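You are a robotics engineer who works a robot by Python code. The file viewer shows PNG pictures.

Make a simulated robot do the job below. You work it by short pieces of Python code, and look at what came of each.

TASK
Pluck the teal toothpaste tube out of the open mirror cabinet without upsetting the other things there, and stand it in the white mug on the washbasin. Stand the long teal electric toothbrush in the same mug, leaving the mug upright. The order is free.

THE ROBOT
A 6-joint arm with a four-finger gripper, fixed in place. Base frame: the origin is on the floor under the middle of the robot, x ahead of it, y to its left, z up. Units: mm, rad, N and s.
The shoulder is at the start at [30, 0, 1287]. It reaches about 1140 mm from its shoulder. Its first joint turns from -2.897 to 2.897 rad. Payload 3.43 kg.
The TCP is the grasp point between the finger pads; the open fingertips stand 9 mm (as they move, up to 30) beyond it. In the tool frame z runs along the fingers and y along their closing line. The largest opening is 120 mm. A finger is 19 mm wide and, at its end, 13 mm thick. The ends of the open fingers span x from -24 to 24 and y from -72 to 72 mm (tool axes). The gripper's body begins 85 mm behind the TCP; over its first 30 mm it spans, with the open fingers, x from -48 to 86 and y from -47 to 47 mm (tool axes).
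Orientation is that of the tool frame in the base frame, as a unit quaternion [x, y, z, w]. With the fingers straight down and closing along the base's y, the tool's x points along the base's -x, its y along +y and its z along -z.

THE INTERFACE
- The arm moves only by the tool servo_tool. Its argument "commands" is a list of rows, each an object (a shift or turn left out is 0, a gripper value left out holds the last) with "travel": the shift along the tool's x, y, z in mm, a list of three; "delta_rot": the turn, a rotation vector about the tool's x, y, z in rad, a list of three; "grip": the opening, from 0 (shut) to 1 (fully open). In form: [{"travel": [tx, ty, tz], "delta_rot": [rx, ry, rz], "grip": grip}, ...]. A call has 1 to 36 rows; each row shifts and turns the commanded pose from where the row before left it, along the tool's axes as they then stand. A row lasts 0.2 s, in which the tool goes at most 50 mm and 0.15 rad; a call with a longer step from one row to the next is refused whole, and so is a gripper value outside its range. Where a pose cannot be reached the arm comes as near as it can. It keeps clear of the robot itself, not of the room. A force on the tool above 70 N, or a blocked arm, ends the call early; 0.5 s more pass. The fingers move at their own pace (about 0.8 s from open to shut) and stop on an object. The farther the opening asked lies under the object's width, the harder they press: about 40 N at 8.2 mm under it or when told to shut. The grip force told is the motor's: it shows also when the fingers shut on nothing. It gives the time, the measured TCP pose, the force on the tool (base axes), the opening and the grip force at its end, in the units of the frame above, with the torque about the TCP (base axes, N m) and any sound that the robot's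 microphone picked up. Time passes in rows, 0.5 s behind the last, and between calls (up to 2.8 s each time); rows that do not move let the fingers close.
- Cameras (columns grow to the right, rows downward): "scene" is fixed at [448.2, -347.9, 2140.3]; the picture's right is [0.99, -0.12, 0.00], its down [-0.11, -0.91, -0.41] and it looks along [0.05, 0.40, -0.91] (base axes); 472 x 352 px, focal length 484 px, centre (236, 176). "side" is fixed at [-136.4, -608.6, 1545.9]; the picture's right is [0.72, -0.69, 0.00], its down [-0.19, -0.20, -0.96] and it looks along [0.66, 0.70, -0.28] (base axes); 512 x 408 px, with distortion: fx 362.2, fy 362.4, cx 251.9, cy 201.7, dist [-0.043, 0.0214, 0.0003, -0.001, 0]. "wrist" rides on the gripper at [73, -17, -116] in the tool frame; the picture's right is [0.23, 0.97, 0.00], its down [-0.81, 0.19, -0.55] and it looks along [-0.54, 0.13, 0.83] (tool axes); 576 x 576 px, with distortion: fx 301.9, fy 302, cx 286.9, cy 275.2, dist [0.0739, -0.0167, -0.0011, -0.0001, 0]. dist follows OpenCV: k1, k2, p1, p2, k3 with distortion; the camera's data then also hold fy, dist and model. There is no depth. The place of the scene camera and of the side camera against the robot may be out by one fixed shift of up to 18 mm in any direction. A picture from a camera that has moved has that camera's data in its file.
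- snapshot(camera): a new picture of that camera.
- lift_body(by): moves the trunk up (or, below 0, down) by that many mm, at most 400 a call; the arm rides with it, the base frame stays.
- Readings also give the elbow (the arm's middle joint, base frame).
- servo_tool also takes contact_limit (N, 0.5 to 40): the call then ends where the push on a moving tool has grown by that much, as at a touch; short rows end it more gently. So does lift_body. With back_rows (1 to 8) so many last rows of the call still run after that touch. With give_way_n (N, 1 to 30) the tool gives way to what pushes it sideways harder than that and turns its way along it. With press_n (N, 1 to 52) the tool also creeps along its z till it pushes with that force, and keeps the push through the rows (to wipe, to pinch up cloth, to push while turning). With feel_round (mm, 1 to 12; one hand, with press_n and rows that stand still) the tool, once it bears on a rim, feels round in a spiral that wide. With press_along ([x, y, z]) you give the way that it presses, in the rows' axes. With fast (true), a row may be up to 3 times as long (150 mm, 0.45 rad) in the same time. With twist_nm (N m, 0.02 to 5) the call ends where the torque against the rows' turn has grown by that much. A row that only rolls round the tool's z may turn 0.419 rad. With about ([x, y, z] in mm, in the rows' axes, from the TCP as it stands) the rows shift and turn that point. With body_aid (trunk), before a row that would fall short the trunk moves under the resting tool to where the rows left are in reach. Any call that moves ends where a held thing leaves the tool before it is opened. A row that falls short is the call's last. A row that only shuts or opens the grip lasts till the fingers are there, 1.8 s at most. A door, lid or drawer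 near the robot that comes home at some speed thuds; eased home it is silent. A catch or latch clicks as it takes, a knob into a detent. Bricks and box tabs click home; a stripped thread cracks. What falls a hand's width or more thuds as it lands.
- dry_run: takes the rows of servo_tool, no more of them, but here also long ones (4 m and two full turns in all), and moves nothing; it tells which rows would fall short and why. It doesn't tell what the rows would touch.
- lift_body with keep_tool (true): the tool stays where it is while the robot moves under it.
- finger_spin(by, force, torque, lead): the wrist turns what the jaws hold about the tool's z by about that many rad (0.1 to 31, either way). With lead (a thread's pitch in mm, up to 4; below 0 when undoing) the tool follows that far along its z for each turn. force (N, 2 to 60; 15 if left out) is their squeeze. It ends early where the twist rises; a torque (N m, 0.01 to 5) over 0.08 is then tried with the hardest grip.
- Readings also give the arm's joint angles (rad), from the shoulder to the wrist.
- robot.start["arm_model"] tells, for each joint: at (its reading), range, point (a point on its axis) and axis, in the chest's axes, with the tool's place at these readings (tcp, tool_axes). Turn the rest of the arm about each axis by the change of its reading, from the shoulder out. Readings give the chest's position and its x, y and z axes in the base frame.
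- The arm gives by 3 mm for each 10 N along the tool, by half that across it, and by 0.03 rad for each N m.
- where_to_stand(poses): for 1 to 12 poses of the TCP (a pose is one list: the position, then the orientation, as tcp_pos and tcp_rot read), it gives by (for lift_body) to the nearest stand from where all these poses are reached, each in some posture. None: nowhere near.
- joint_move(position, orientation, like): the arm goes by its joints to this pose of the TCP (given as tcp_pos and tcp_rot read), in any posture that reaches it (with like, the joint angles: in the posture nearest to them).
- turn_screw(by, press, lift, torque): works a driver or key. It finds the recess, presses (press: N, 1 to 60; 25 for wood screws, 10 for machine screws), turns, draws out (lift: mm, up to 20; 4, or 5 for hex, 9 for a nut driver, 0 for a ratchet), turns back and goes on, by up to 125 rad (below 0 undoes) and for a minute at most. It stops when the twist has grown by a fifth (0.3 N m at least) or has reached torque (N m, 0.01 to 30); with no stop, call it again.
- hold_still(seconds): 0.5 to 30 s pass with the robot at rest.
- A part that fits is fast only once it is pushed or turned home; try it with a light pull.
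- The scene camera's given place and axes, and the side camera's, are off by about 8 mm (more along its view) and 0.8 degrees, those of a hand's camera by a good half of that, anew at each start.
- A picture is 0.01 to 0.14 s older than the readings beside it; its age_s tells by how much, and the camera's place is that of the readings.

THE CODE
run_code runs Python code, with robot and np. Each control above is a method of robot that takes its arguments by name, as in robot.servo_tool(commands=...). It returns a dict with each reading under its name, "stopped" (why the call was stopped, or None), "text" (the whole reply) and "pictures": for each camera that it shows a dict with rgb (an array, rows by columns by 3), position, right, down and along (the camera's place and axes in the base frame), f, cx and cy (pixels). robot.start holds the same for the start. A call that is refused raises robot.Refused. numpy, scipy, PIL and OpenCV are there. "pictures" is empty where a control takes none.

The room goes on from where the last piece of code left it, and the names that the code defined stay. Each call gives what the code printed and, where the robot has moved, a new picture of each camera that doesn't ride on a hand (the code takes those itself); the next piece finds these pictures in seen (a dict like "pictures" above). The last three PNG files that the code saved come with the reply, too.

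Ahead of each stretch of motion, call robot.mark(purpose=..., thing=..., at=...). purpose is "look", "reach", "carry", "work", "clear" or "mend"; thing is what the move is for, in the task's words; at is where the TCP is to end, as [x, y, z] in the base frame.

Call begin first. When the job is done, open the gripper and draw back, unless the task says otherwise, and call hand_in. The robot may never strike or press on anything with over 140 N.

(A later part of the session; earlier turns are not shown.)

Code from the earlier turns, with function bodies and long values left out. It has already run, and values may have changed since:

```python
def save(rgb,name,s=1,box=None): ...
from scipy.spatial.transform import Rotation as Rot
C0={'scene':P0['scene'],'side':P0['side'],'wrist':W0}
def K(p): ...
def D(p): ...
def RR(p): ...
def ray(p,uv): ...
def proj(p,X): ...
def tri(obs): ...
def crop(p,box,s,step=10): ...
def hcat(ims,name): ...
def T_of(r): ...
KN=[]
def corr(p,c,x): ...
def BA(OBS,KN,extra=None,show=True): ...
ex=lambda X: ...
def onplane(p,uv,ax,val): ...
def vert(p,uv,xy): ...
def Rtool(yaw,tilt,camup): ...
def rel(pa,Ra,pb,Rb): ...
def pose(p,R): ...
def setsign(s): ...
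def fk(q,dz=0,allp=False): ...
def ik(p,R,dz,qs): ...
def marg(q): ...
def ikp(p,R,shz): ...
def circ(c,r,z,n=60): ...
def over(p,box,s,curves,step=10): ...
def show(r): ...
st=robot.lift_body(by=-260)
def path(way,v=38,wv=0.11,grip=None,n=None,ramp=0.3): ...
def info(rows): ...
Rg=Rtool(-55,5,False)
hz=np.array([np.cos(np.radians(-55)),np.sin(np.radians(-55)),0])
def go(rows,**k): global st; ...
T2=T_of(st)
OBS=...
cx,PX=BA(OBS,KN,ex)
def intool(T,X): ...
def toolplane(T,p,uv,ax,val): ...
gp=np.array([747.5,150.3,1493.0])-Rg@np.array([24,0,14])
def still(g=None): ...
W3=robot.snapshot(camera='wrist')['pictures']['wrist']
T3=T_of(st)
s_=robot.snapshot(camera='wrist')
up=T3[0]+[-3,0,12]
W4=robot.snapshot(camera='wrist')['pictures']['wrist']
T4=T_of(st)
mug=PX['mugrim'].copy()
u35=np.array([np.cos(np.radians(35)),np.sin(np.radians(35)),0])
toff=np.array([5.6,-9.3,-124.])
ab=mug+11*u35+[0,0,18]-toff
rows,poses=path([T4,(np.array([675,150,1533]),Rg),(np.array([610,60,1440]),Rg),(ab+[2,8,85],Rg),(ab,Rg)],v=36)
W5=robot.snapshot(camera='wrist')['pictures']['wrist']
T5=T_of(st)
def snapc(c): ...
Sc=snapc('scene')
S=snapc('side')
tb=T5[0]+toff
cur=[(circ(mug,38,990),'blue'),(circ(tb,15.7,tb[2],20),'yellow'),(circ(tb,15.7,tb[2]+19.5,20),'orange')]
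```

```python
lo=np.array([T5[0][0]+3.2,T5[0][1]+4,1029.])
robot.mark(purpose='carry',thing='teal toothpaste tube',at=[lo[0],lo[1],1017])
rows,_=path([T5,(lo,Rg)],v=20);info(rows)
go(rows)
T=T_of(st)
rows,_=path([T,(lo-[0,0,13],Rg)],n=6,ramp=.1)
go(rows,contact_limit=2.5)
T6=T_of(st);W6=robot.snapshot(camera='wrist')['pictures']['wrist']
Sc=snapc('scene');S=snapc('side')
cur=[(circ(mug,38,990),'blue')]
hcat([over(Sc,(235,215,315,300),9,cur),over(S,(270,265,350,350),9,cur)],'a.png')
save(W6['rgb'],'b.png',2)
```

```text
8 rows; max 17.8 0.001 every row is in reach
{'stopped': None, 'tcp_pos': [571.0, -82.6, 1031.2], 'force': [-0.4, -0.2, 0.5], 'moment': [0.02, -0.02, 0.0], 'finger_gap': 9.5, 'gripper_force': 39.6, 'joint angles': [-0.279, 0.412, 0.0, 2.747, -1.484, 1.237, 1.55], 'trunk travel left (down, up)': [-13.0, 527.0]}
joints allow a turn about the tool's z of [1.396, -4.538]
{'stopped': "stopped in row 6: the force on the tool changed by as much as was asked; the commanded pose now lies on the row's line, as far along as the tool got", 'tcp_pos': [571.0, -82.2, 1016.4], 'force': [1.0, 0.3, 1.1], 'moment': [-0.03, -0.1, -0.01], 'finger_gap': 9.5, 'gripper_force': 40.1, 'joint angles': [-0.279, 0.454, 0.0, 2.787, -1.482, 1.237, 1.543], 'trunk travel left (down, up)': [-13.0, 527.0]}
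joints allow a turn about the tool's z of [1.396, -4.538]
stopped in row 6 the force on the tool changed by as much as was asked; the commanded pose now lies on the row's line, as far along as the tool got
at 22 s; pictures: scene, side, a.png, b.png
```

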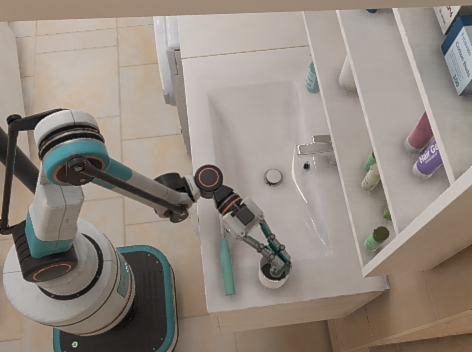

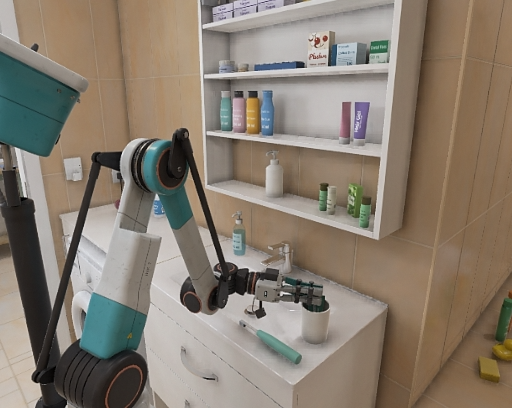

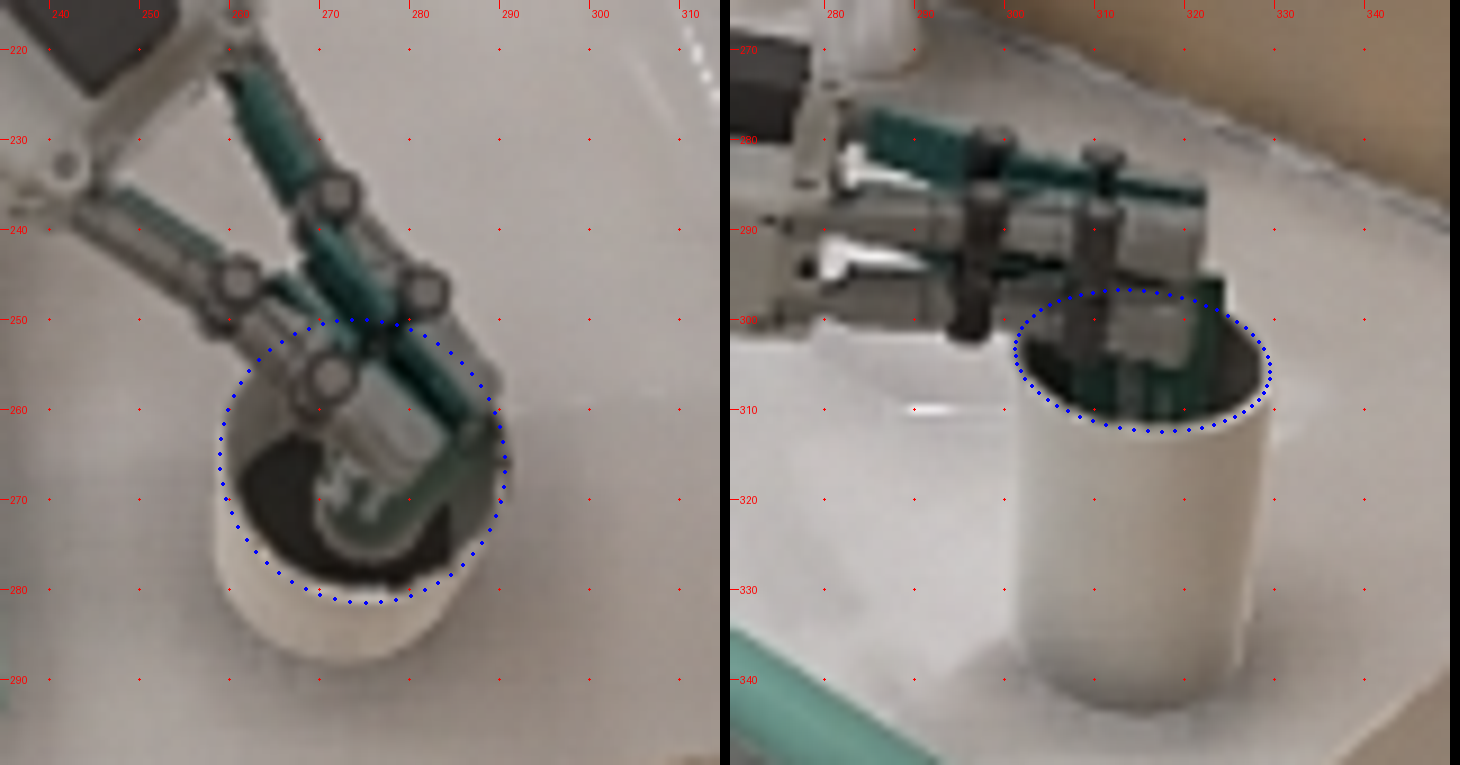

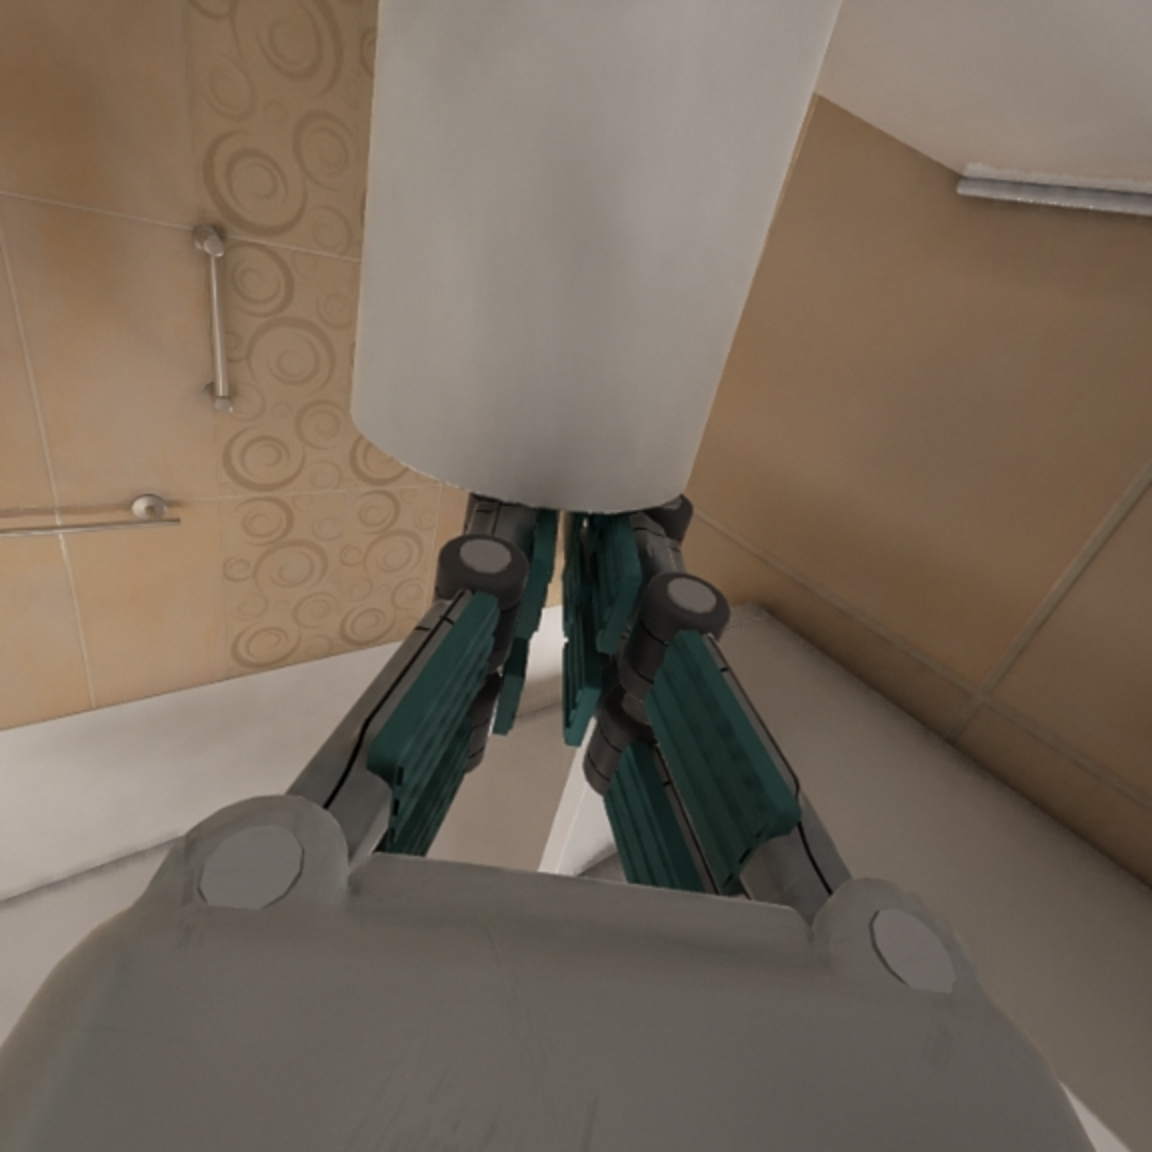

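```python
robot.mark(purpose='clear',thing='teal toothpaste tube',at=(T6[0]+[0,0,40]).tolist())
pa=T6[0]+[0,0,1.2]
r1=rel(T6[0],T6[1],pa,T6[1]);r1['grip']=.16
rows=[r1,still(),still()]+path([(pa,T6[1]),(pa+[0,0,40],Rg)],n=4)[0]
go(rows)
T=T_of(st)
Rb=Rtool(90,90,True); preb=np.array([451.3,-19,1000.])
rows,poses=path([T,(np.array([505,-45,1066.]),(Rot.from_matrix(T[1])*Rot.from_rotvec(.5*Rot.from_matrix(T[1].T@Rb).as_rotvec())).as_matrix()),(preb,Rb)],wv=.125,grip=(.16,.46,.2,.8));info(rows)
robot.mark(purpose='reach',thing='teal electric toothbrush',at=preb.tolist())
go(rows)
T7=T_of(st);W7=robot.snapshot(camera='wrist')['pictures']['wrist']
Sc=snapc('scene');S=snapc('side')
cur=[(circ(mug,38,990),'blue')]
hcat([over(Sc,(235,215,315,300),9,cur),over(S,(270,265,350,350),9,cur)],'a.png')
over(corr(W7,'wrist',cx),(0,0,576,576),2,cur+[([PX[n] for n in('butt','neck','tip','cornerFR')],'yellow')],50).save('b.png')
```

```text
{'stopped': None, 'tcp_pos': [572.2, -83.5, 1058.9], 'force': [1.2, 0.0, -0.1], 'moment': [0.02, 0.02, -0.02], 'finger_gap': 19.4, 'gripper_force': 0.0, 'joint angles': [-0.279, 0.33, 0.0, 2.644, -1.482, 1.246, 1.543], 'trunk travel left (down, up)': [-13.0, 527.0]}
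joints allow a turn about the tool's z of [1.396, -4.538]
19 rows; max 14.0 0.115 every row is in reach
{'stopped': None, 'tcp_pos': [451.6, -18.6, 1000.8], 'force': [-0.1, -0.1, -0.2], 'moment': [-0.01, 0.03, 0.02], 'finger_gap': 54.7, 'gripper_force': 0.0, 'joint angles': [0.047, -0.023, 0.0, 2.11, 0.003, 1.571, 1.527], 'trunk travel left (down, up)': [-13.0, 527.0]}
joints allow a turn about the tool's z of [1.396, -4.538]
at 29 s; pictures: scene, side, a.png, b.png
```

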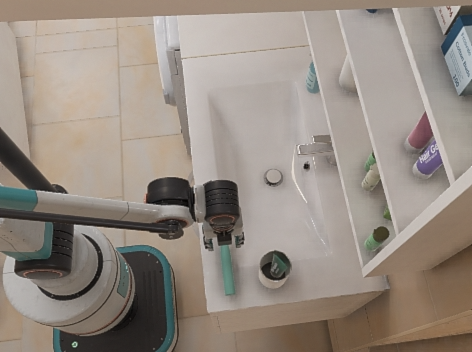

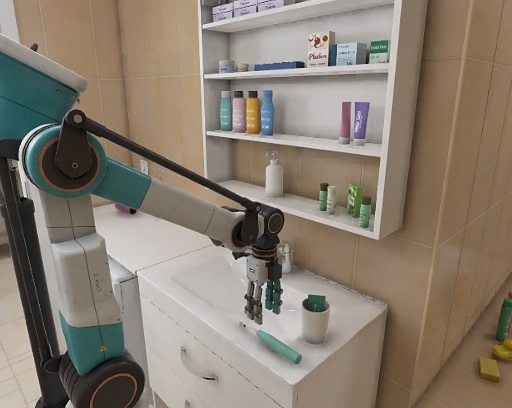

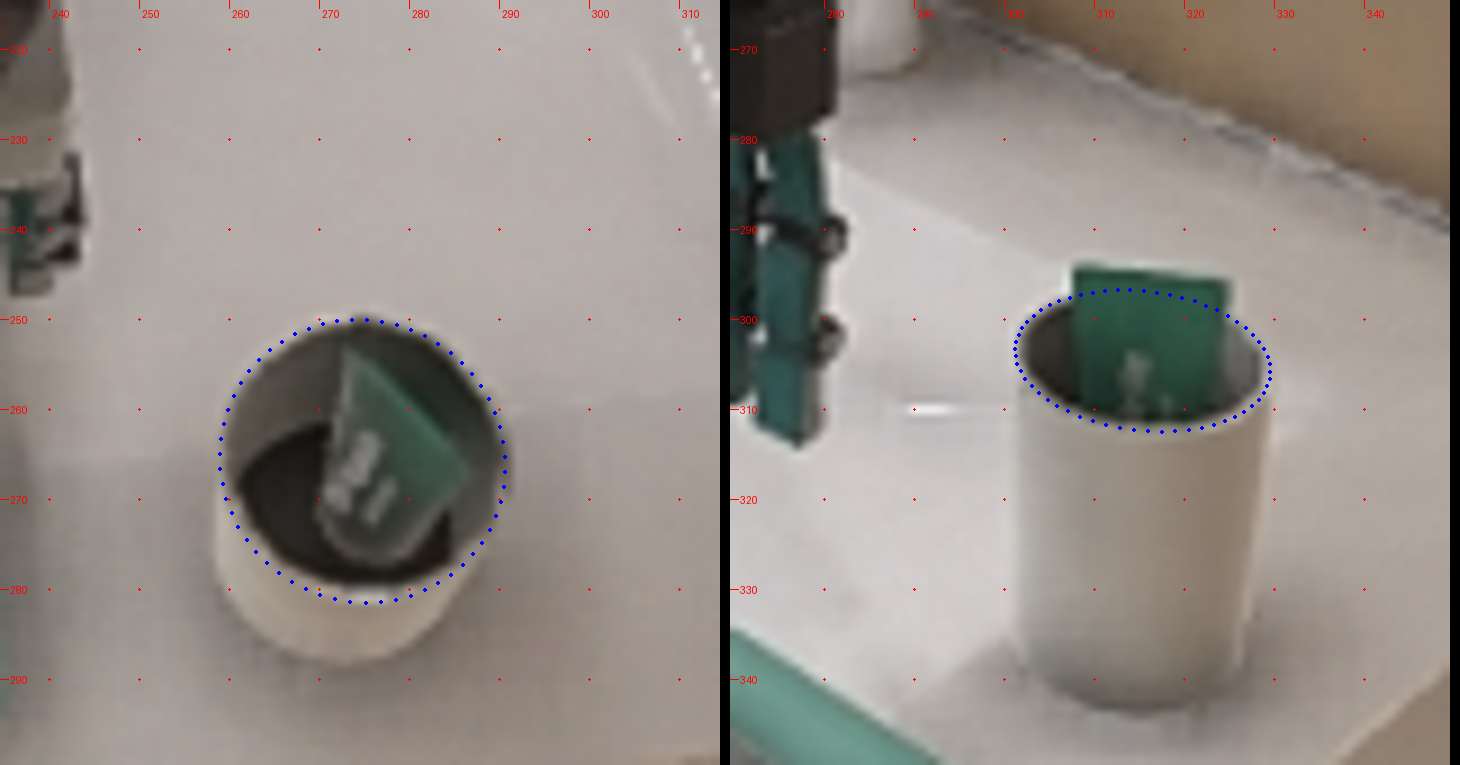

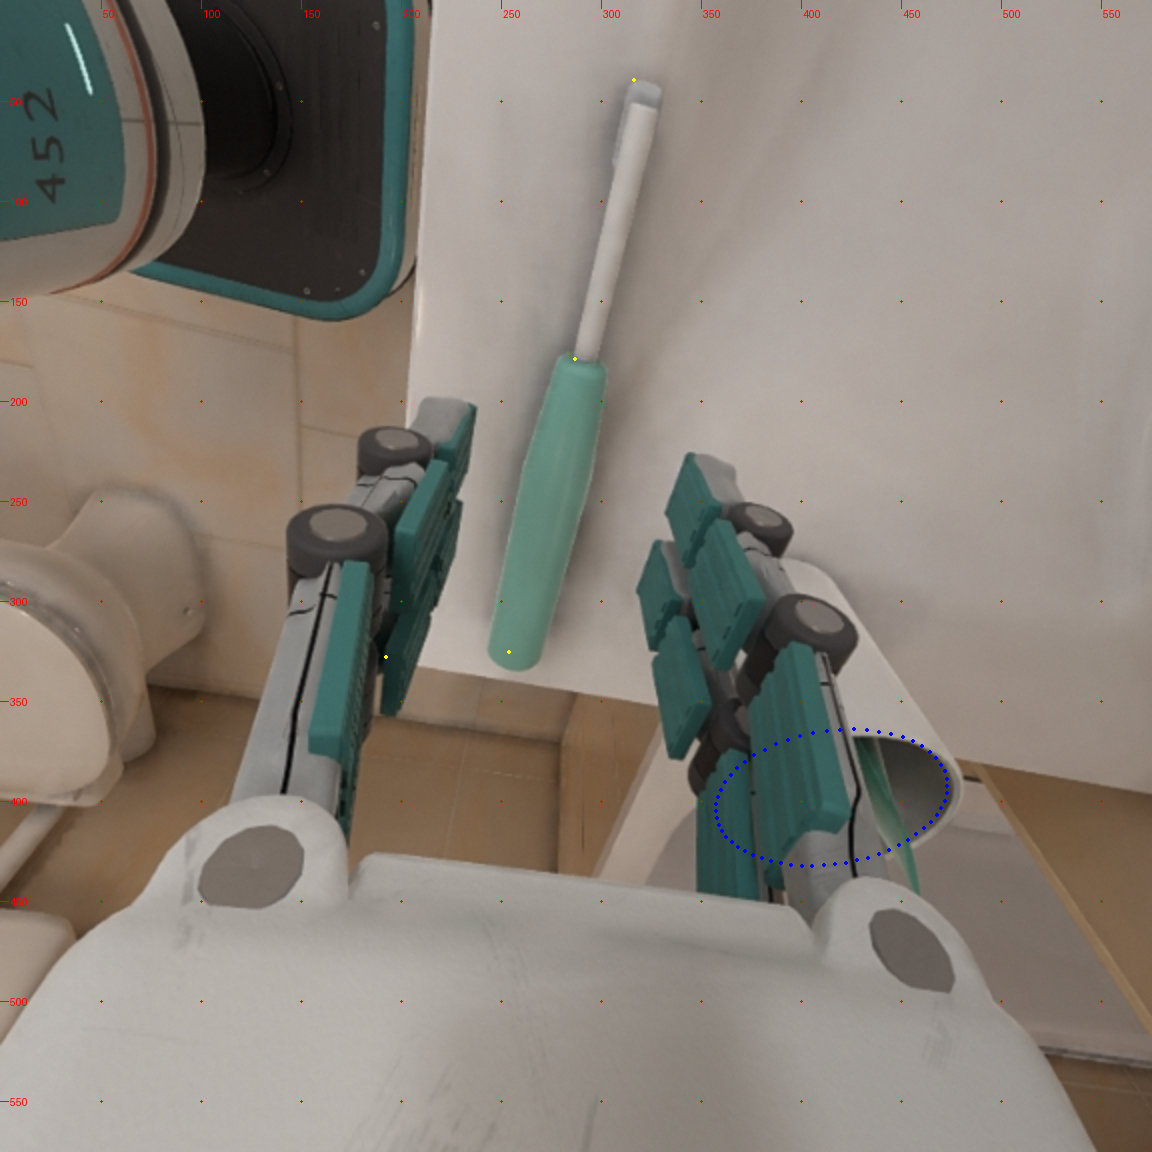

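```python
hcat([crop(W7,(230,165,320,345),6),crop(W7,(290,30,345,100),8),crop(W7,(385,270,495,450),6)],'a.png')
crop(S,(230,265,335,370),10).save('b.png')
```

```text
at 29 s; pictures: a.png, b.png
```

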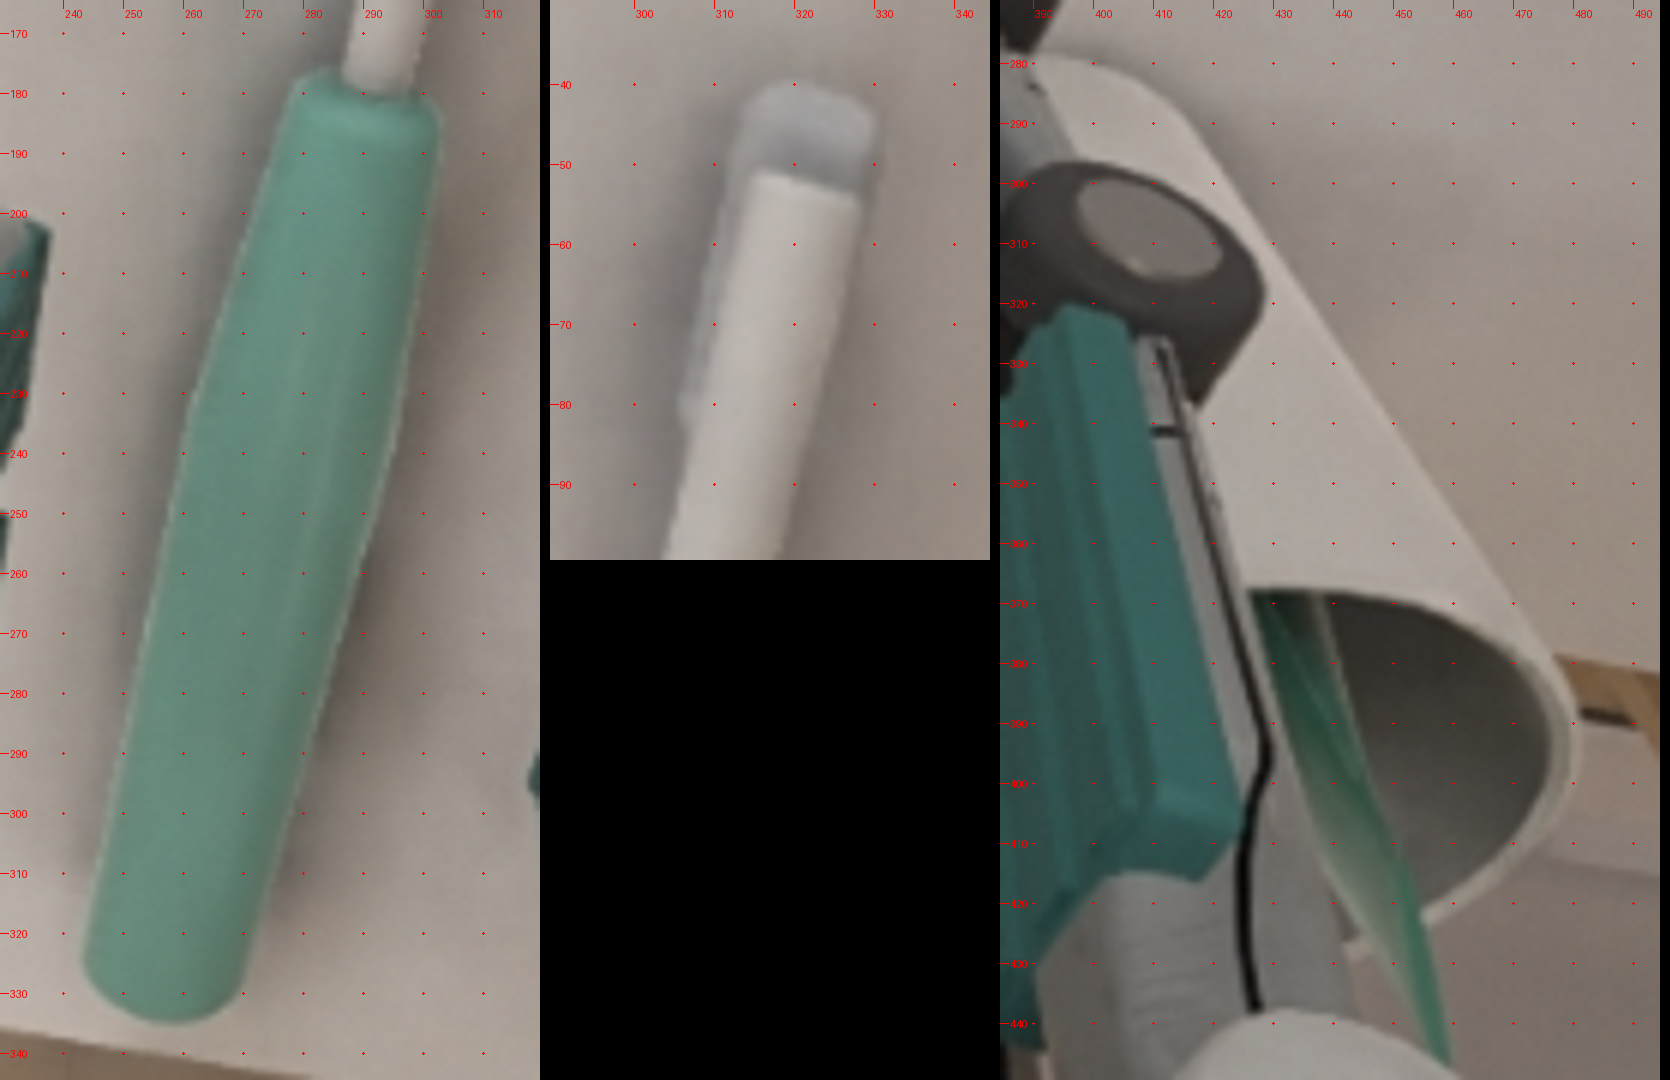

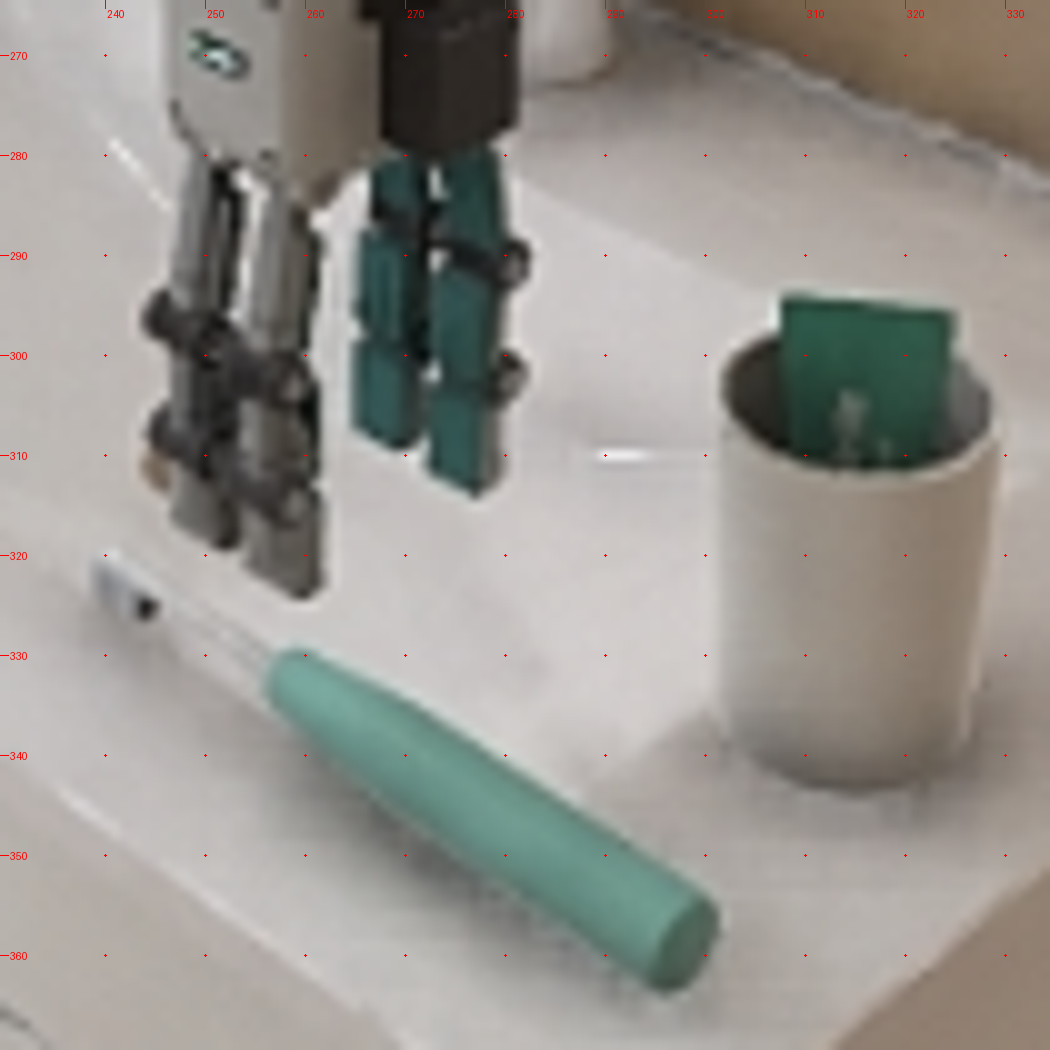

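```python
A=np.array
OBS+=[('butt','wrist',W7,A((256.5,325.7)),.8),('neck','wrist',W7,A((291,180.5)),1.5),
('tL','wrist',W7,A((459.5,447.5)),2.5),('tL','side',C0['side'],A((307.6,293.9)),.6),('tL','scene',C0['scene'],A((273.2,252.8)),.6),
('tR','side',C0['side'],A((325,295.6)),.6),('tR','scene',C0['scene'],A((287,267.3)),.6)]
for t,uv in [((24,27.3,27),(264.7,307)),((-24,27.3,27),(277,314.2)),((-24,-39,26),(259.3,324.4))]: KN.append((T7[0]+T7[1]@A(t),'side',C0['side'],A(uv),1.0))
cx,PX=BA(OBS,KN,ex)
W7c=corr(W7,'wrist',cx);zb=(PX['butt'][2]+PX['neck'][2])/2
for a,b in [((243,323),(269.8,328)),((250.5,280),(281,286)),((257.5,249),(290.3,256)),((261,233),(295.3,239)),((268.7,210),(299,215)),((277.8,181),(303,185))]:
    pa,pb=onplane(W7c,a,2,zb),onplane(W7c,b,2,zb);print(((pa+pb)/2).round(1),np.linalg.norm(pa-pb).round(1))
print('tips',toolplane(T7,W7c,(343,226),0,24),toolplane(T7,W7c,(238,202),0,24))
mug=PX['mugrim'];print((PX['tL']+PX['tR'])/2-mug)
Sc=snapc('scene');S=snapc('side')
tc=(PX['tL']+PX['tR'])/2
cur=[(circ(mug,38,mug[2]),'blue'),(circ(mug,32,893),'yellow'),(circ(tc,15.7,893,24),'orange')]
hcat([over(Sc,(250,243,298,295),14,cur),over(W7c,(345,260,495,450),5,cur+[(circ(mug,35,888),'lime')])],'a.png')
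```

```text
cost 43.51297203505818 178
[[-2.5913  3.2311 -0.8959  0.0083 -0.0022  0.004 ]
 [-0.9886 -0.0919  6.8999  0.0079  0.0066  0.0002]
 [ 3.7789 -6.5976 -5.2737  0.0044  0.0001  0.0045]] [-5.7 -1.4 -4. ]
butt [ 454.3 -140.6  903.9] [0.8 1.2 1.5] [(0.4, 0.0), (0.1, 0.5), (0.2, -0.4), (0.7, 0.1), (-0.0, 0.6)]
cabBR [ 721.6 -183.  1162.4] [2.1 1.8 2.6] [(-0.0, -0.0), (0.0, 0.0)]
captop [ 746.2  150.6 1417. ] [1.5 1.5 0.7] [(-0.1, -0.2), (0.2, -0.3), (0.6, 1.2)]
cornerBR [ 860.2 -171.4  893.4] [2.2 2.  2.7] [(0.4, -0.4), (0.2, 0.5), (0.1, -0.5)]
cornerFL [388.2 602.1 889.8] [2.1 2.8 2.6] [(-0.8, -0.1), (0.4, 0.2), (-0.5, -0.0)]
cornerFR [ 394.1 -174.3  889.1] [1.1 1.2 2. ] [(0.0, -0.8), (-0.2, -0.1), (-0.0, -0.5), (-0.6, 0.4)]
crimpL [ 733.7  169.3 1514.7] [0.9 1.  0.7] [(0.1, -0.0), (0.5, 0.5), (0.4, 0.5), (-0.3, 0.0)]
crimpR [ 760.   131.7 1514.9] [1.1 1.2 0.7] [(0.3, 0.2), (-0.1, 0.7), (0.5, 0.3), (-0.8, -1.5)]
mugrim [ 567.  -101.3  993.1] [1.2 1.1 2.2] [(-0.0, -0.1), (-0.3, 0.3), (-0.1, -0.2), (-0.2, 0.3)]
neck [453.    3.4 909.5] [0.8 0.9 2.4] [(0.2, 0.5), (-0.2, -0.3), (-0.1, -0.3), (0.1, 0.3), (-0.2, -0.3)]
overflow [717.2 207.4 855. ] [2.4 2.  4.1] [(-0.2, 0.5), (-0.0, 0.0), (0.2, -0.1), (0.1, 0.4)]
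plug [624.5 207.4 810.5] [2.1 1.9 4.2] [(-0.1, 0.1), (-0.0, 0.1), (0.0, -0.3), (-0.0, 0.4)]
tL [ 563.6  -80.  1027. ] [1.2 1.2 1.3] [(-4.5, -6.2), (1.1, -2.9), (-0.2, 0.5)]
tR [ 592.1 -114.  1015.7] [1.8 1.7 2.6] [(0.1, 0.0), (-0.0, -0.0)]
tip [451.7  78.9 906.7] [1.1 1.2 2.9] [(-0.3, -0.2), (-0.3, 0.2), (-0.3, 0.4), (-0.1, -0.0)]
[(4.4, -0.3), (2.4, 0.1), (1.3, 2.0), (0.9, 1.6), (0.4, -2.6), (-0.1, -2.9), (0.5, 0.6), (-0.2, -0.4), (0.4, -0.4), (0.3, -0.1), (-1.4, -0.4), (-0.2, -0.2), (-1.3, -0.4), (-1.0, -0.1), (0.5, 0.9), (0.5, 0.6), (-0.4, 1.3), (0.2, 1.0), (-0.4, -0.0), (-0.2, 0.2), (-0.7, 0.4), (-0.3, 0.6), (-0.5, 0.5)]
[ 453.9 -136.9  906.7] 25.7
[453.1 -86.8 906.7] 26.6
[453.7 -56.  906.7] 26.8
[453.8 -40.9 906.7] 26.9
[453.8 -21.3 906.7] 22.6
[453.4   0.6 906.7] 17.7
tips [24.  28.  26.7] [ 24.  -26.2  26.1]
[10.78867914  4.24425245 28.22679219]
at 29 s; pictures: a.png
```

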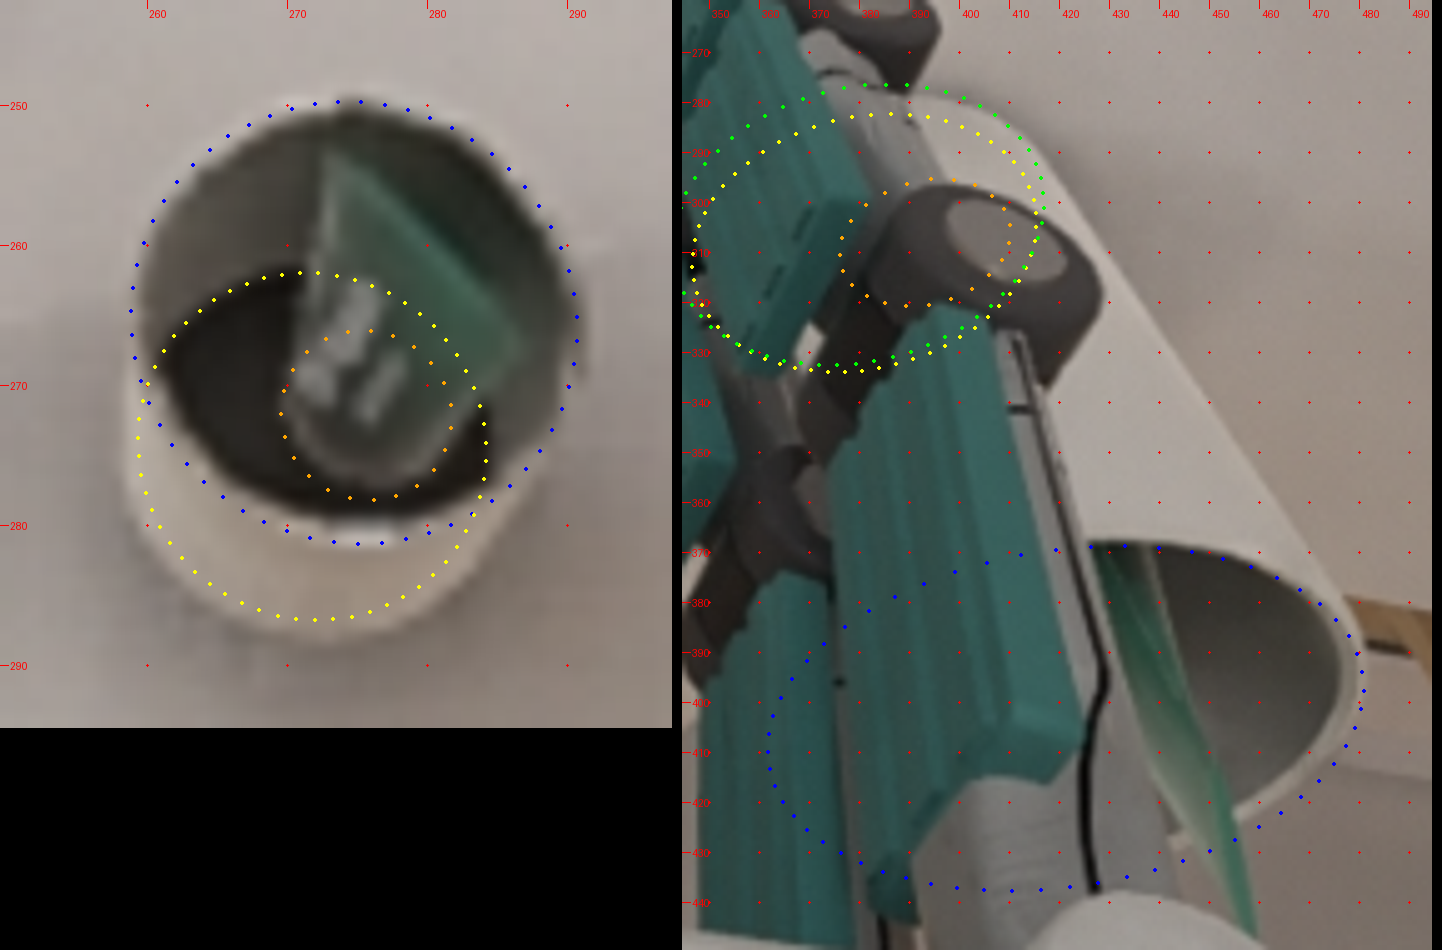

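```python
OBS=[o for o in OBS if not(o[0]=='tL' and o[1]=='wrist')]
cx,PX=BA(OBS,KN,ex)
W7c=corr(W7,'wrist',cx);zb=(PX['butt'][2]+PX['neck'][2])/2
for a,b in [((243,323),(269.8,328)),((250.5,280),(281,286)),((257.5,249),(290.3,256)),((261,233),(295.3,239)),((268.7,210),(299,215)),((277.8,181),(303,185))]:
    pa,pb=onplane(W7c,a,2,zb),onplane(W7c,b,2,zb);print(((pa+pb)/2).round(1),np.linalg.norm(pa-pb).round(1))
print('tips',toolplane(T7,W7c,(343,226),0,24),toolplane(T7,W7c,(238,202),0,24))
mug=PX['mugrim'];print((PX['tL']+PX['tR'])/2-mug)
Sc=snapc('scene');S=snapc('side')
tc=(PX['tL']+PX['tR'])/2
cur=[(circ(mug,38,mug[2]),'blue'),(circ(mug,32,893),'yellow'),(circ(tc,15.7,893,24),'orange'),(circ(mug,35,888),'lime')]
hcat([over(Sc,(250,243,298,295),12,cur),over(W7c,(345,260,495,450),4,cur),over(corr(W6,'wrist',cx),(160,0,430,280),3,cur[:1],20)],'a.png')
```

```text
cost 20.006942904825536 176
[[-1.8532  2.6478 -2.9364  0.0084 -0.0025  0.0029]
 [-1.5931  1.1396  4.3771  0.0074  0.0056 -0.0013]
 [ 4.091  -6.3157 -6.6876  0.0042  0.0008  0.0032]] [-6.8 -1.9 -4.4]
butt [ 454.  -141.6  902.8] [0.8 1.2 1.6] [(0.4, 0.2), (0.5, -0.1), (-0.0, -0.3), (0.5, 0.2), (-0.4, 0.1)]
cabBR [ 722.5 -183.7 1159.9] [2.1 1.8 2.7] [(0.0, 0.0), (-0.0, -0.0)]
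captop [ 746.9  150.3 1416.3] [1.5 1.5 0.7] [(-0.1, -0.2), (0.1, -0.3), (0.4, 0.7)]
cornerBR [ 861.2 -172.5  890.7] [2.3 2.  2.7] [(0.3, -0.4), (0.3, 0.3), (0.2, -0.5)]
cornerFL [388.4 605.2 887.6] [2.1 2.8 2.6] [(-0.8, -0.1), (0.6, 0.3), (-0.6, -0.1)]
cornerFR [ 393.1 -175.2  886.8] [1.1 1.2 2. ] [(-0.2, -0.6), (0.0, -0.2), (-0.1, -0.5), (-0.3, 0.4)]
crimpL [ 734.3  169.1 1514.9] [0.9 1.  0.7] [(0.0, 0.0), (0.4, 0.3), (0.2, 0.2), (-0.1, 0.2)]
crimpR [ 760.8  131.4 1515.1] [1.1 1.2 0.7] [(0.3, 0.2), (-0.2, 0.5), (0.4, 0.1), (-0.6, -1.2)]
mugrim [ 567.1 -102.1  991.2] [1.2 1.2 2.2] [(-0.0, 0.0), (-0.1, 0.1), (-0.1, -0.2), (0.0, 0.2)]
neck [452.9   3.1 907.1] [0.8 0.9 2.4] [(0.2, 0.6), (0.1, -0.4), (-0.2, -0.2), (0.1, 0.4), (-0.8, -0.8)]
overflow [718.4 208.  852.4] [2.5 2.  4.2] [(-0.1, 0.5), (0.1, -0.1), (0.2, 0.0), (0.2, 0.2)]
plug [625.3 208.2 807.5] [2.1 1.9 4.3] [(-0.0, 0.0), (0.1, 0.1), (0.1, -0.3), (-0.0, 0.3)]
tL [ 565.6  -76.  1012.6] [1.7 1.8 2.7] [(0.1, 0.0), (-0.1, -0.1)]
tR [ 592.5 -114.3 1012.7] [1.8 1.7 2.7] [(0.1, 0.0), (-0.0, -0.0)]
tip [451.5  79.2 904. ] [1.1 1.2 2.9] [(-0.4, -0.2), (-0.2, 0.1), (-0.3, 0.5), (-0.1, -0.1)]
[(2.6, -0.8), (1.0, -0.6), (0.0, 1.1), (-0.1, 0.6), (1.3, -2.2), (0.7, -2.9), (1.4, 0.4), (0.7, -0.9), (0.5, -0.3), (0.3, -0.1), (-1.4, -0.3), (-0.4, -0.2), (-1.1, -0.3), (-1.0, 0.0), (0.7, 0.5), (0.5, 0.2), (-0.4, 0.8), (0.2, 0.5), (-0.4, -0.2), (-0.2, 0.0), (-0.5, -0.5), (-0.2, -0.3), (-0.3, -0.5)]
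[ 454.1 -139.2  904.9] 26.1
[453.3 -88.3 904.9] 26.9
[453.9 -57.  904.9] 27.2
[454.1 -41.8 904.9] 27.3
[454.1 -21.9 904.9] 22.9
[453.7   0.3 904.9] 18.0
tips [24.  28.6 26.8] [ 24.  -26.2  26.5]
[11.90471175  6.92276964 21.48743731]
at 29 s; pictures: none, as the robot has not moved
```

```python
gb=np.array([453.6,-17.8,921.0])
rows,_=path([T7,(gb+[0,0,25],Rb),(gb,Rb)],v=15,grip=(.46,.38,.2,1))
rows+=[still(.28),still(.12),still()]
info(rows)
robot.mark(purpose='reach',thing='teal electric toothbrush',at=gb.tolist())
go(rows)
T8=T_of(st);W8=robot.snapshot(camera='wrist')['pictures']['wrist']
S=snapc('side')
crop(S,(230,285,335,375),10).save('a.png')
crop(W8,(0,0,576,576),2,50).save('b.png')
```

```text
11 rows; max 13.8 0.002 every row is in reach
{'stopped': None, 'tcp_pos': [454.1, -14.9, 921.6], 'force': [-1.0, 0.4, -1.2], 'moment': [0.0, -0.02, -0.03], 'finger_gap': 26.3, 'gripper_force': 39.6, 'joint angles': [0.038, 0.126, 0.0, 2.365, -0.002, 1.566, 1.529], 'trunk travel left (down, up)': [-13.0, 527.0]}
mean force [0.0, -0.22, 0.03]
joints allow a turn about the tool's z of [1.396, -4.538]
at 32 s; pictures: scene, side, a.png, b.png
```

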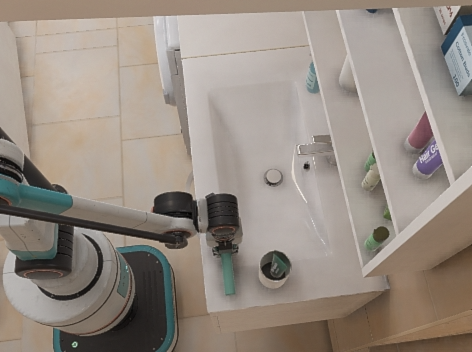

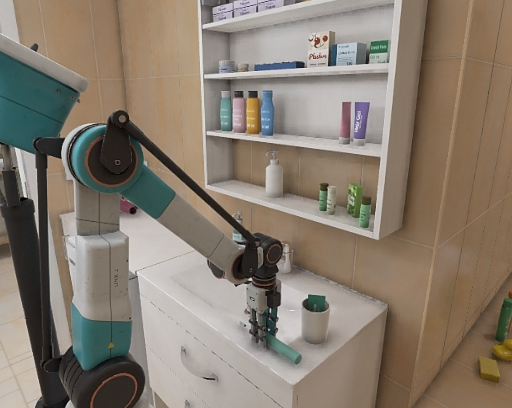

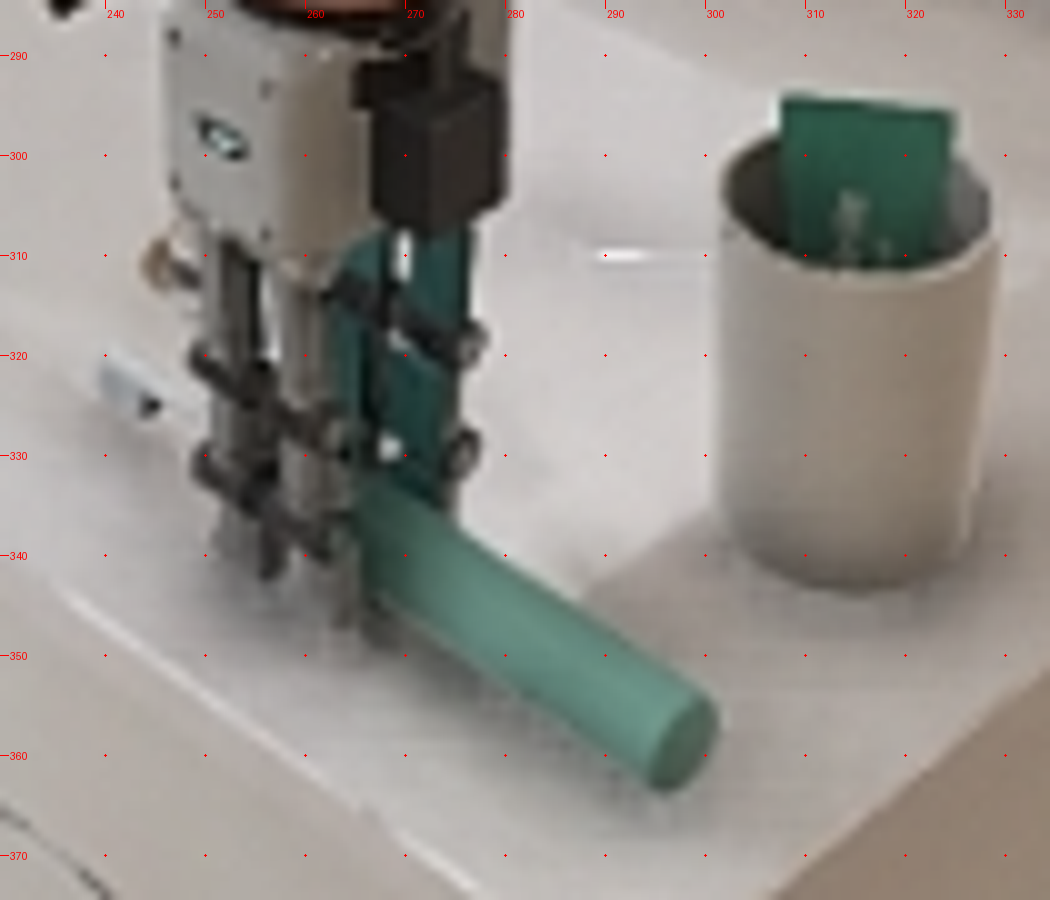

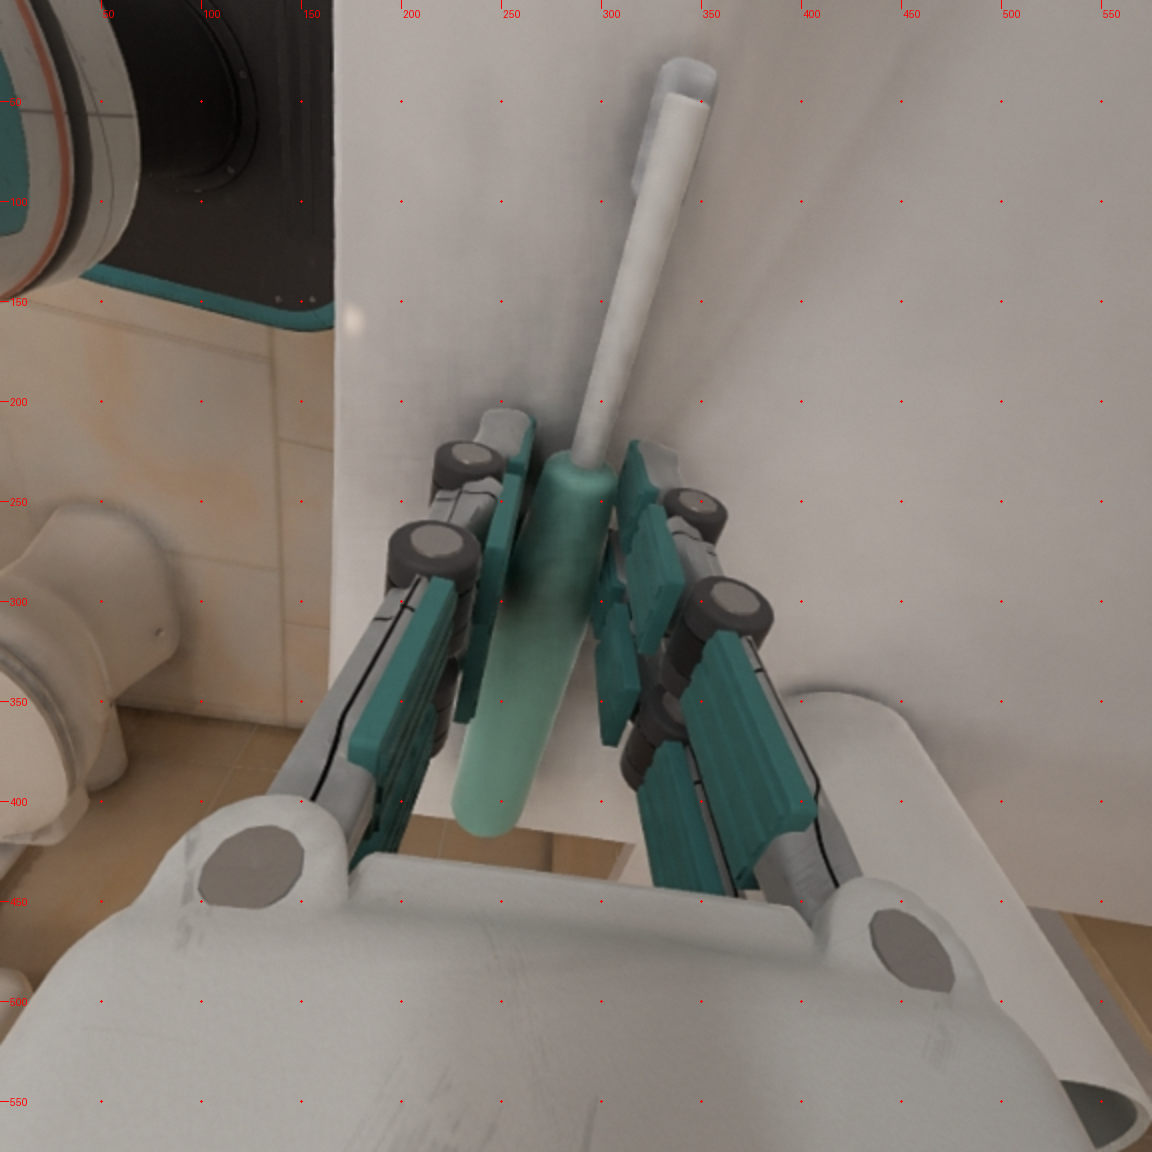

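```python
bt=intool(T8,[454.1,-141.6,903]);print(bt)
Rm=Rtool(48,0,True); u30=A([np.cos(np.radians(30)),np.sin(np.radians(30)),0])
spot=mug-18*u30
abv=spot+[0,0,16]-Rm@bt;print(abv)
def mixR(Ra,Rb_,f): return (Rot.from_matrix(Ra)*Rot.from_rotvec(f*Rot.from_matrix(Ra.T@Rb_).as_rotvec())).as_matrix()
def carry(T): return path([T,(A([456,-45,1040.]),mixR(Rb,Rm,.3)),(A([480,-100,1145.]),mixR(Rb,Rm,.85)),(abv+[-8,-3,24],Rm),(abv,Rm)],v=26,wv=.12)
lift=T8[0]+[0,0,28]
rows,poses=carry((lift,Rb))
for p,R in poses[::2]: print(p.round(0),'butt',(p+R@bt).round(0),*ikp(p,R,1026))
r0=path([T8,(lift,Rb)],n=4)[0]
t=robot.dry_run(commands=r0+rows+[rel(abv,Rm,abv-[0,0,118],Rm)])['text'];print(len(rows),t)
assert t.startswith('every')
robot.mark(purpose='carry',thing='teal electric toothbrush',at=abv.tolist())
go(r0)
W9=robot.snapshot(camera='wrist')['pictures']['wrist']
def buttpix(W):
    im=np.asarray(W['rgb']).astype(int)[380:428,215:280];m=(im[...,1]-im[...,0])>15;v,u=np.nonzero(m);return A([u.mean()+215,v.max()+380])
print(buttpix(W8),buttpix(W9))
if np.abs(buttpix(W8)-buttpix(W9)).max()<6 and st['finger_gap']>24:
    rows,_=carry(T_of(st));info(rows);go(rows)
T10=T_of(st);W10=robot.snapshot(camera='wrist')['pictures']['wrist']
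Sc=snapc('scene');S=snapc('side');b=T10[0]+T10[1]@bt;print(b,b-mug)
cur=[(circ(mug,38,mug[2]),'blue'),(circ(b,13.2,b[2],20),'yellow')]
hcat([over(Sc,(235,225,315,310),9,cur),over(S,(275,235,350,350),7,cur)],'a.png')
over(corr(W10,'wrist',cx),(0,0,576,576),2,cur,50).save('b.png')
```

```text
[-126.67294652   -0.43768082   18.77826019]
[ 539.27325595 -125.30869892 1133.85390462]
[454. -15. 950.] butt [ 454. -142.  931.] [0.04 0.07 2.27 0.   1.57 1.54] [ 454.  -15. 1193.]
[454. -18. 959.] butt [ 452. -144.  935.] [0.07 0.05 2.24 0.04 1.56 1.52] [ 450.  -28. 1202.]
[454. -25. 982.] butt [ 449. -147.  945.] [ 0.14 -0.    2.18  0.15  1.53  1.48] [ 440.  -59. 1222.]
[ 455.  -35. 1014.] butt [ 445. -150.  958.] [ 0.26 -0.06  2.11  0.32  1.52  1.42] [ 423. -106. 1245.]
[ 456.  -49. 1049.] butt [ 443. -149.  970.] [ 0.41 -0.08  2.07  0.54  1.54  1.35] [ 401. -160. 1257.]
[ 459.  -61. 1080.] butt [ 446. -142.  982.] [ 0.54 -0.08  2.07  0.76  1.59  1.33] [ 378. -207. 1257.]
[ 464.  -73. 1108.] butt [ 454. -131.  995.] [ 0.64 -0.05  2.11  0.97  1.64  1.35] [ 358. -244. 1245.]
[ 472.  -87. 1132.] butt [ 467. -120. 1008.] [ 0.72 -0.    2.18  1.19  1.67  1.41] [ 343. -272. 1223.]
[ 486. -105. 1148.] butt [ 489. -113. 1020.] [0.76 0.08 2.28 1.39 1.66 1.49] [ 337. -292. 1191.]
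[ 525. -127. 1157.] butt [ 536. -114. 1030.] [0.75 0.2  2.36 1.56 1.59 1.57] [ 363. -308. 1160.]
[ 537. -128. 1148.] butt [ 549. -113. 1021.] [0.73 0.24 2.4  1.57 1.57 1.57] [ 374. -308. 1148.]
[ 539. -125. 1134.] butt [ 552. -111. 1007.] [0.72 0.27 2.44 1.57 1.56 1.57] [ 377. -306. 1134.]
22 every row is in reach
{'stopped': None, 'tcp_pos': [454.5, -16.9, 947.1], 'force': [0.1, 0.1, 0.7], 'moment': [0.01, 0.0, 0.01], 'finger_gap': 26.8, 'gripper_force': 0.0, 'joint angles': [0.04, 0.073, 0.0, 2.274, 0.0, 1.576, 1.527], 'trunk travel left (down, up)': [-13.0, 527.0]}
joints allow a turn about the tool's z of [1.396, -4.538]
heard click
[244.91141397 417.        ] [216.56410256 390.        ]
[ 454.46605861 -143.54727937  928.14438143] [-112.635503    -41.48641297  -63.03657667]
at 34 s; pictures: scene, side, a.png, b.png
```

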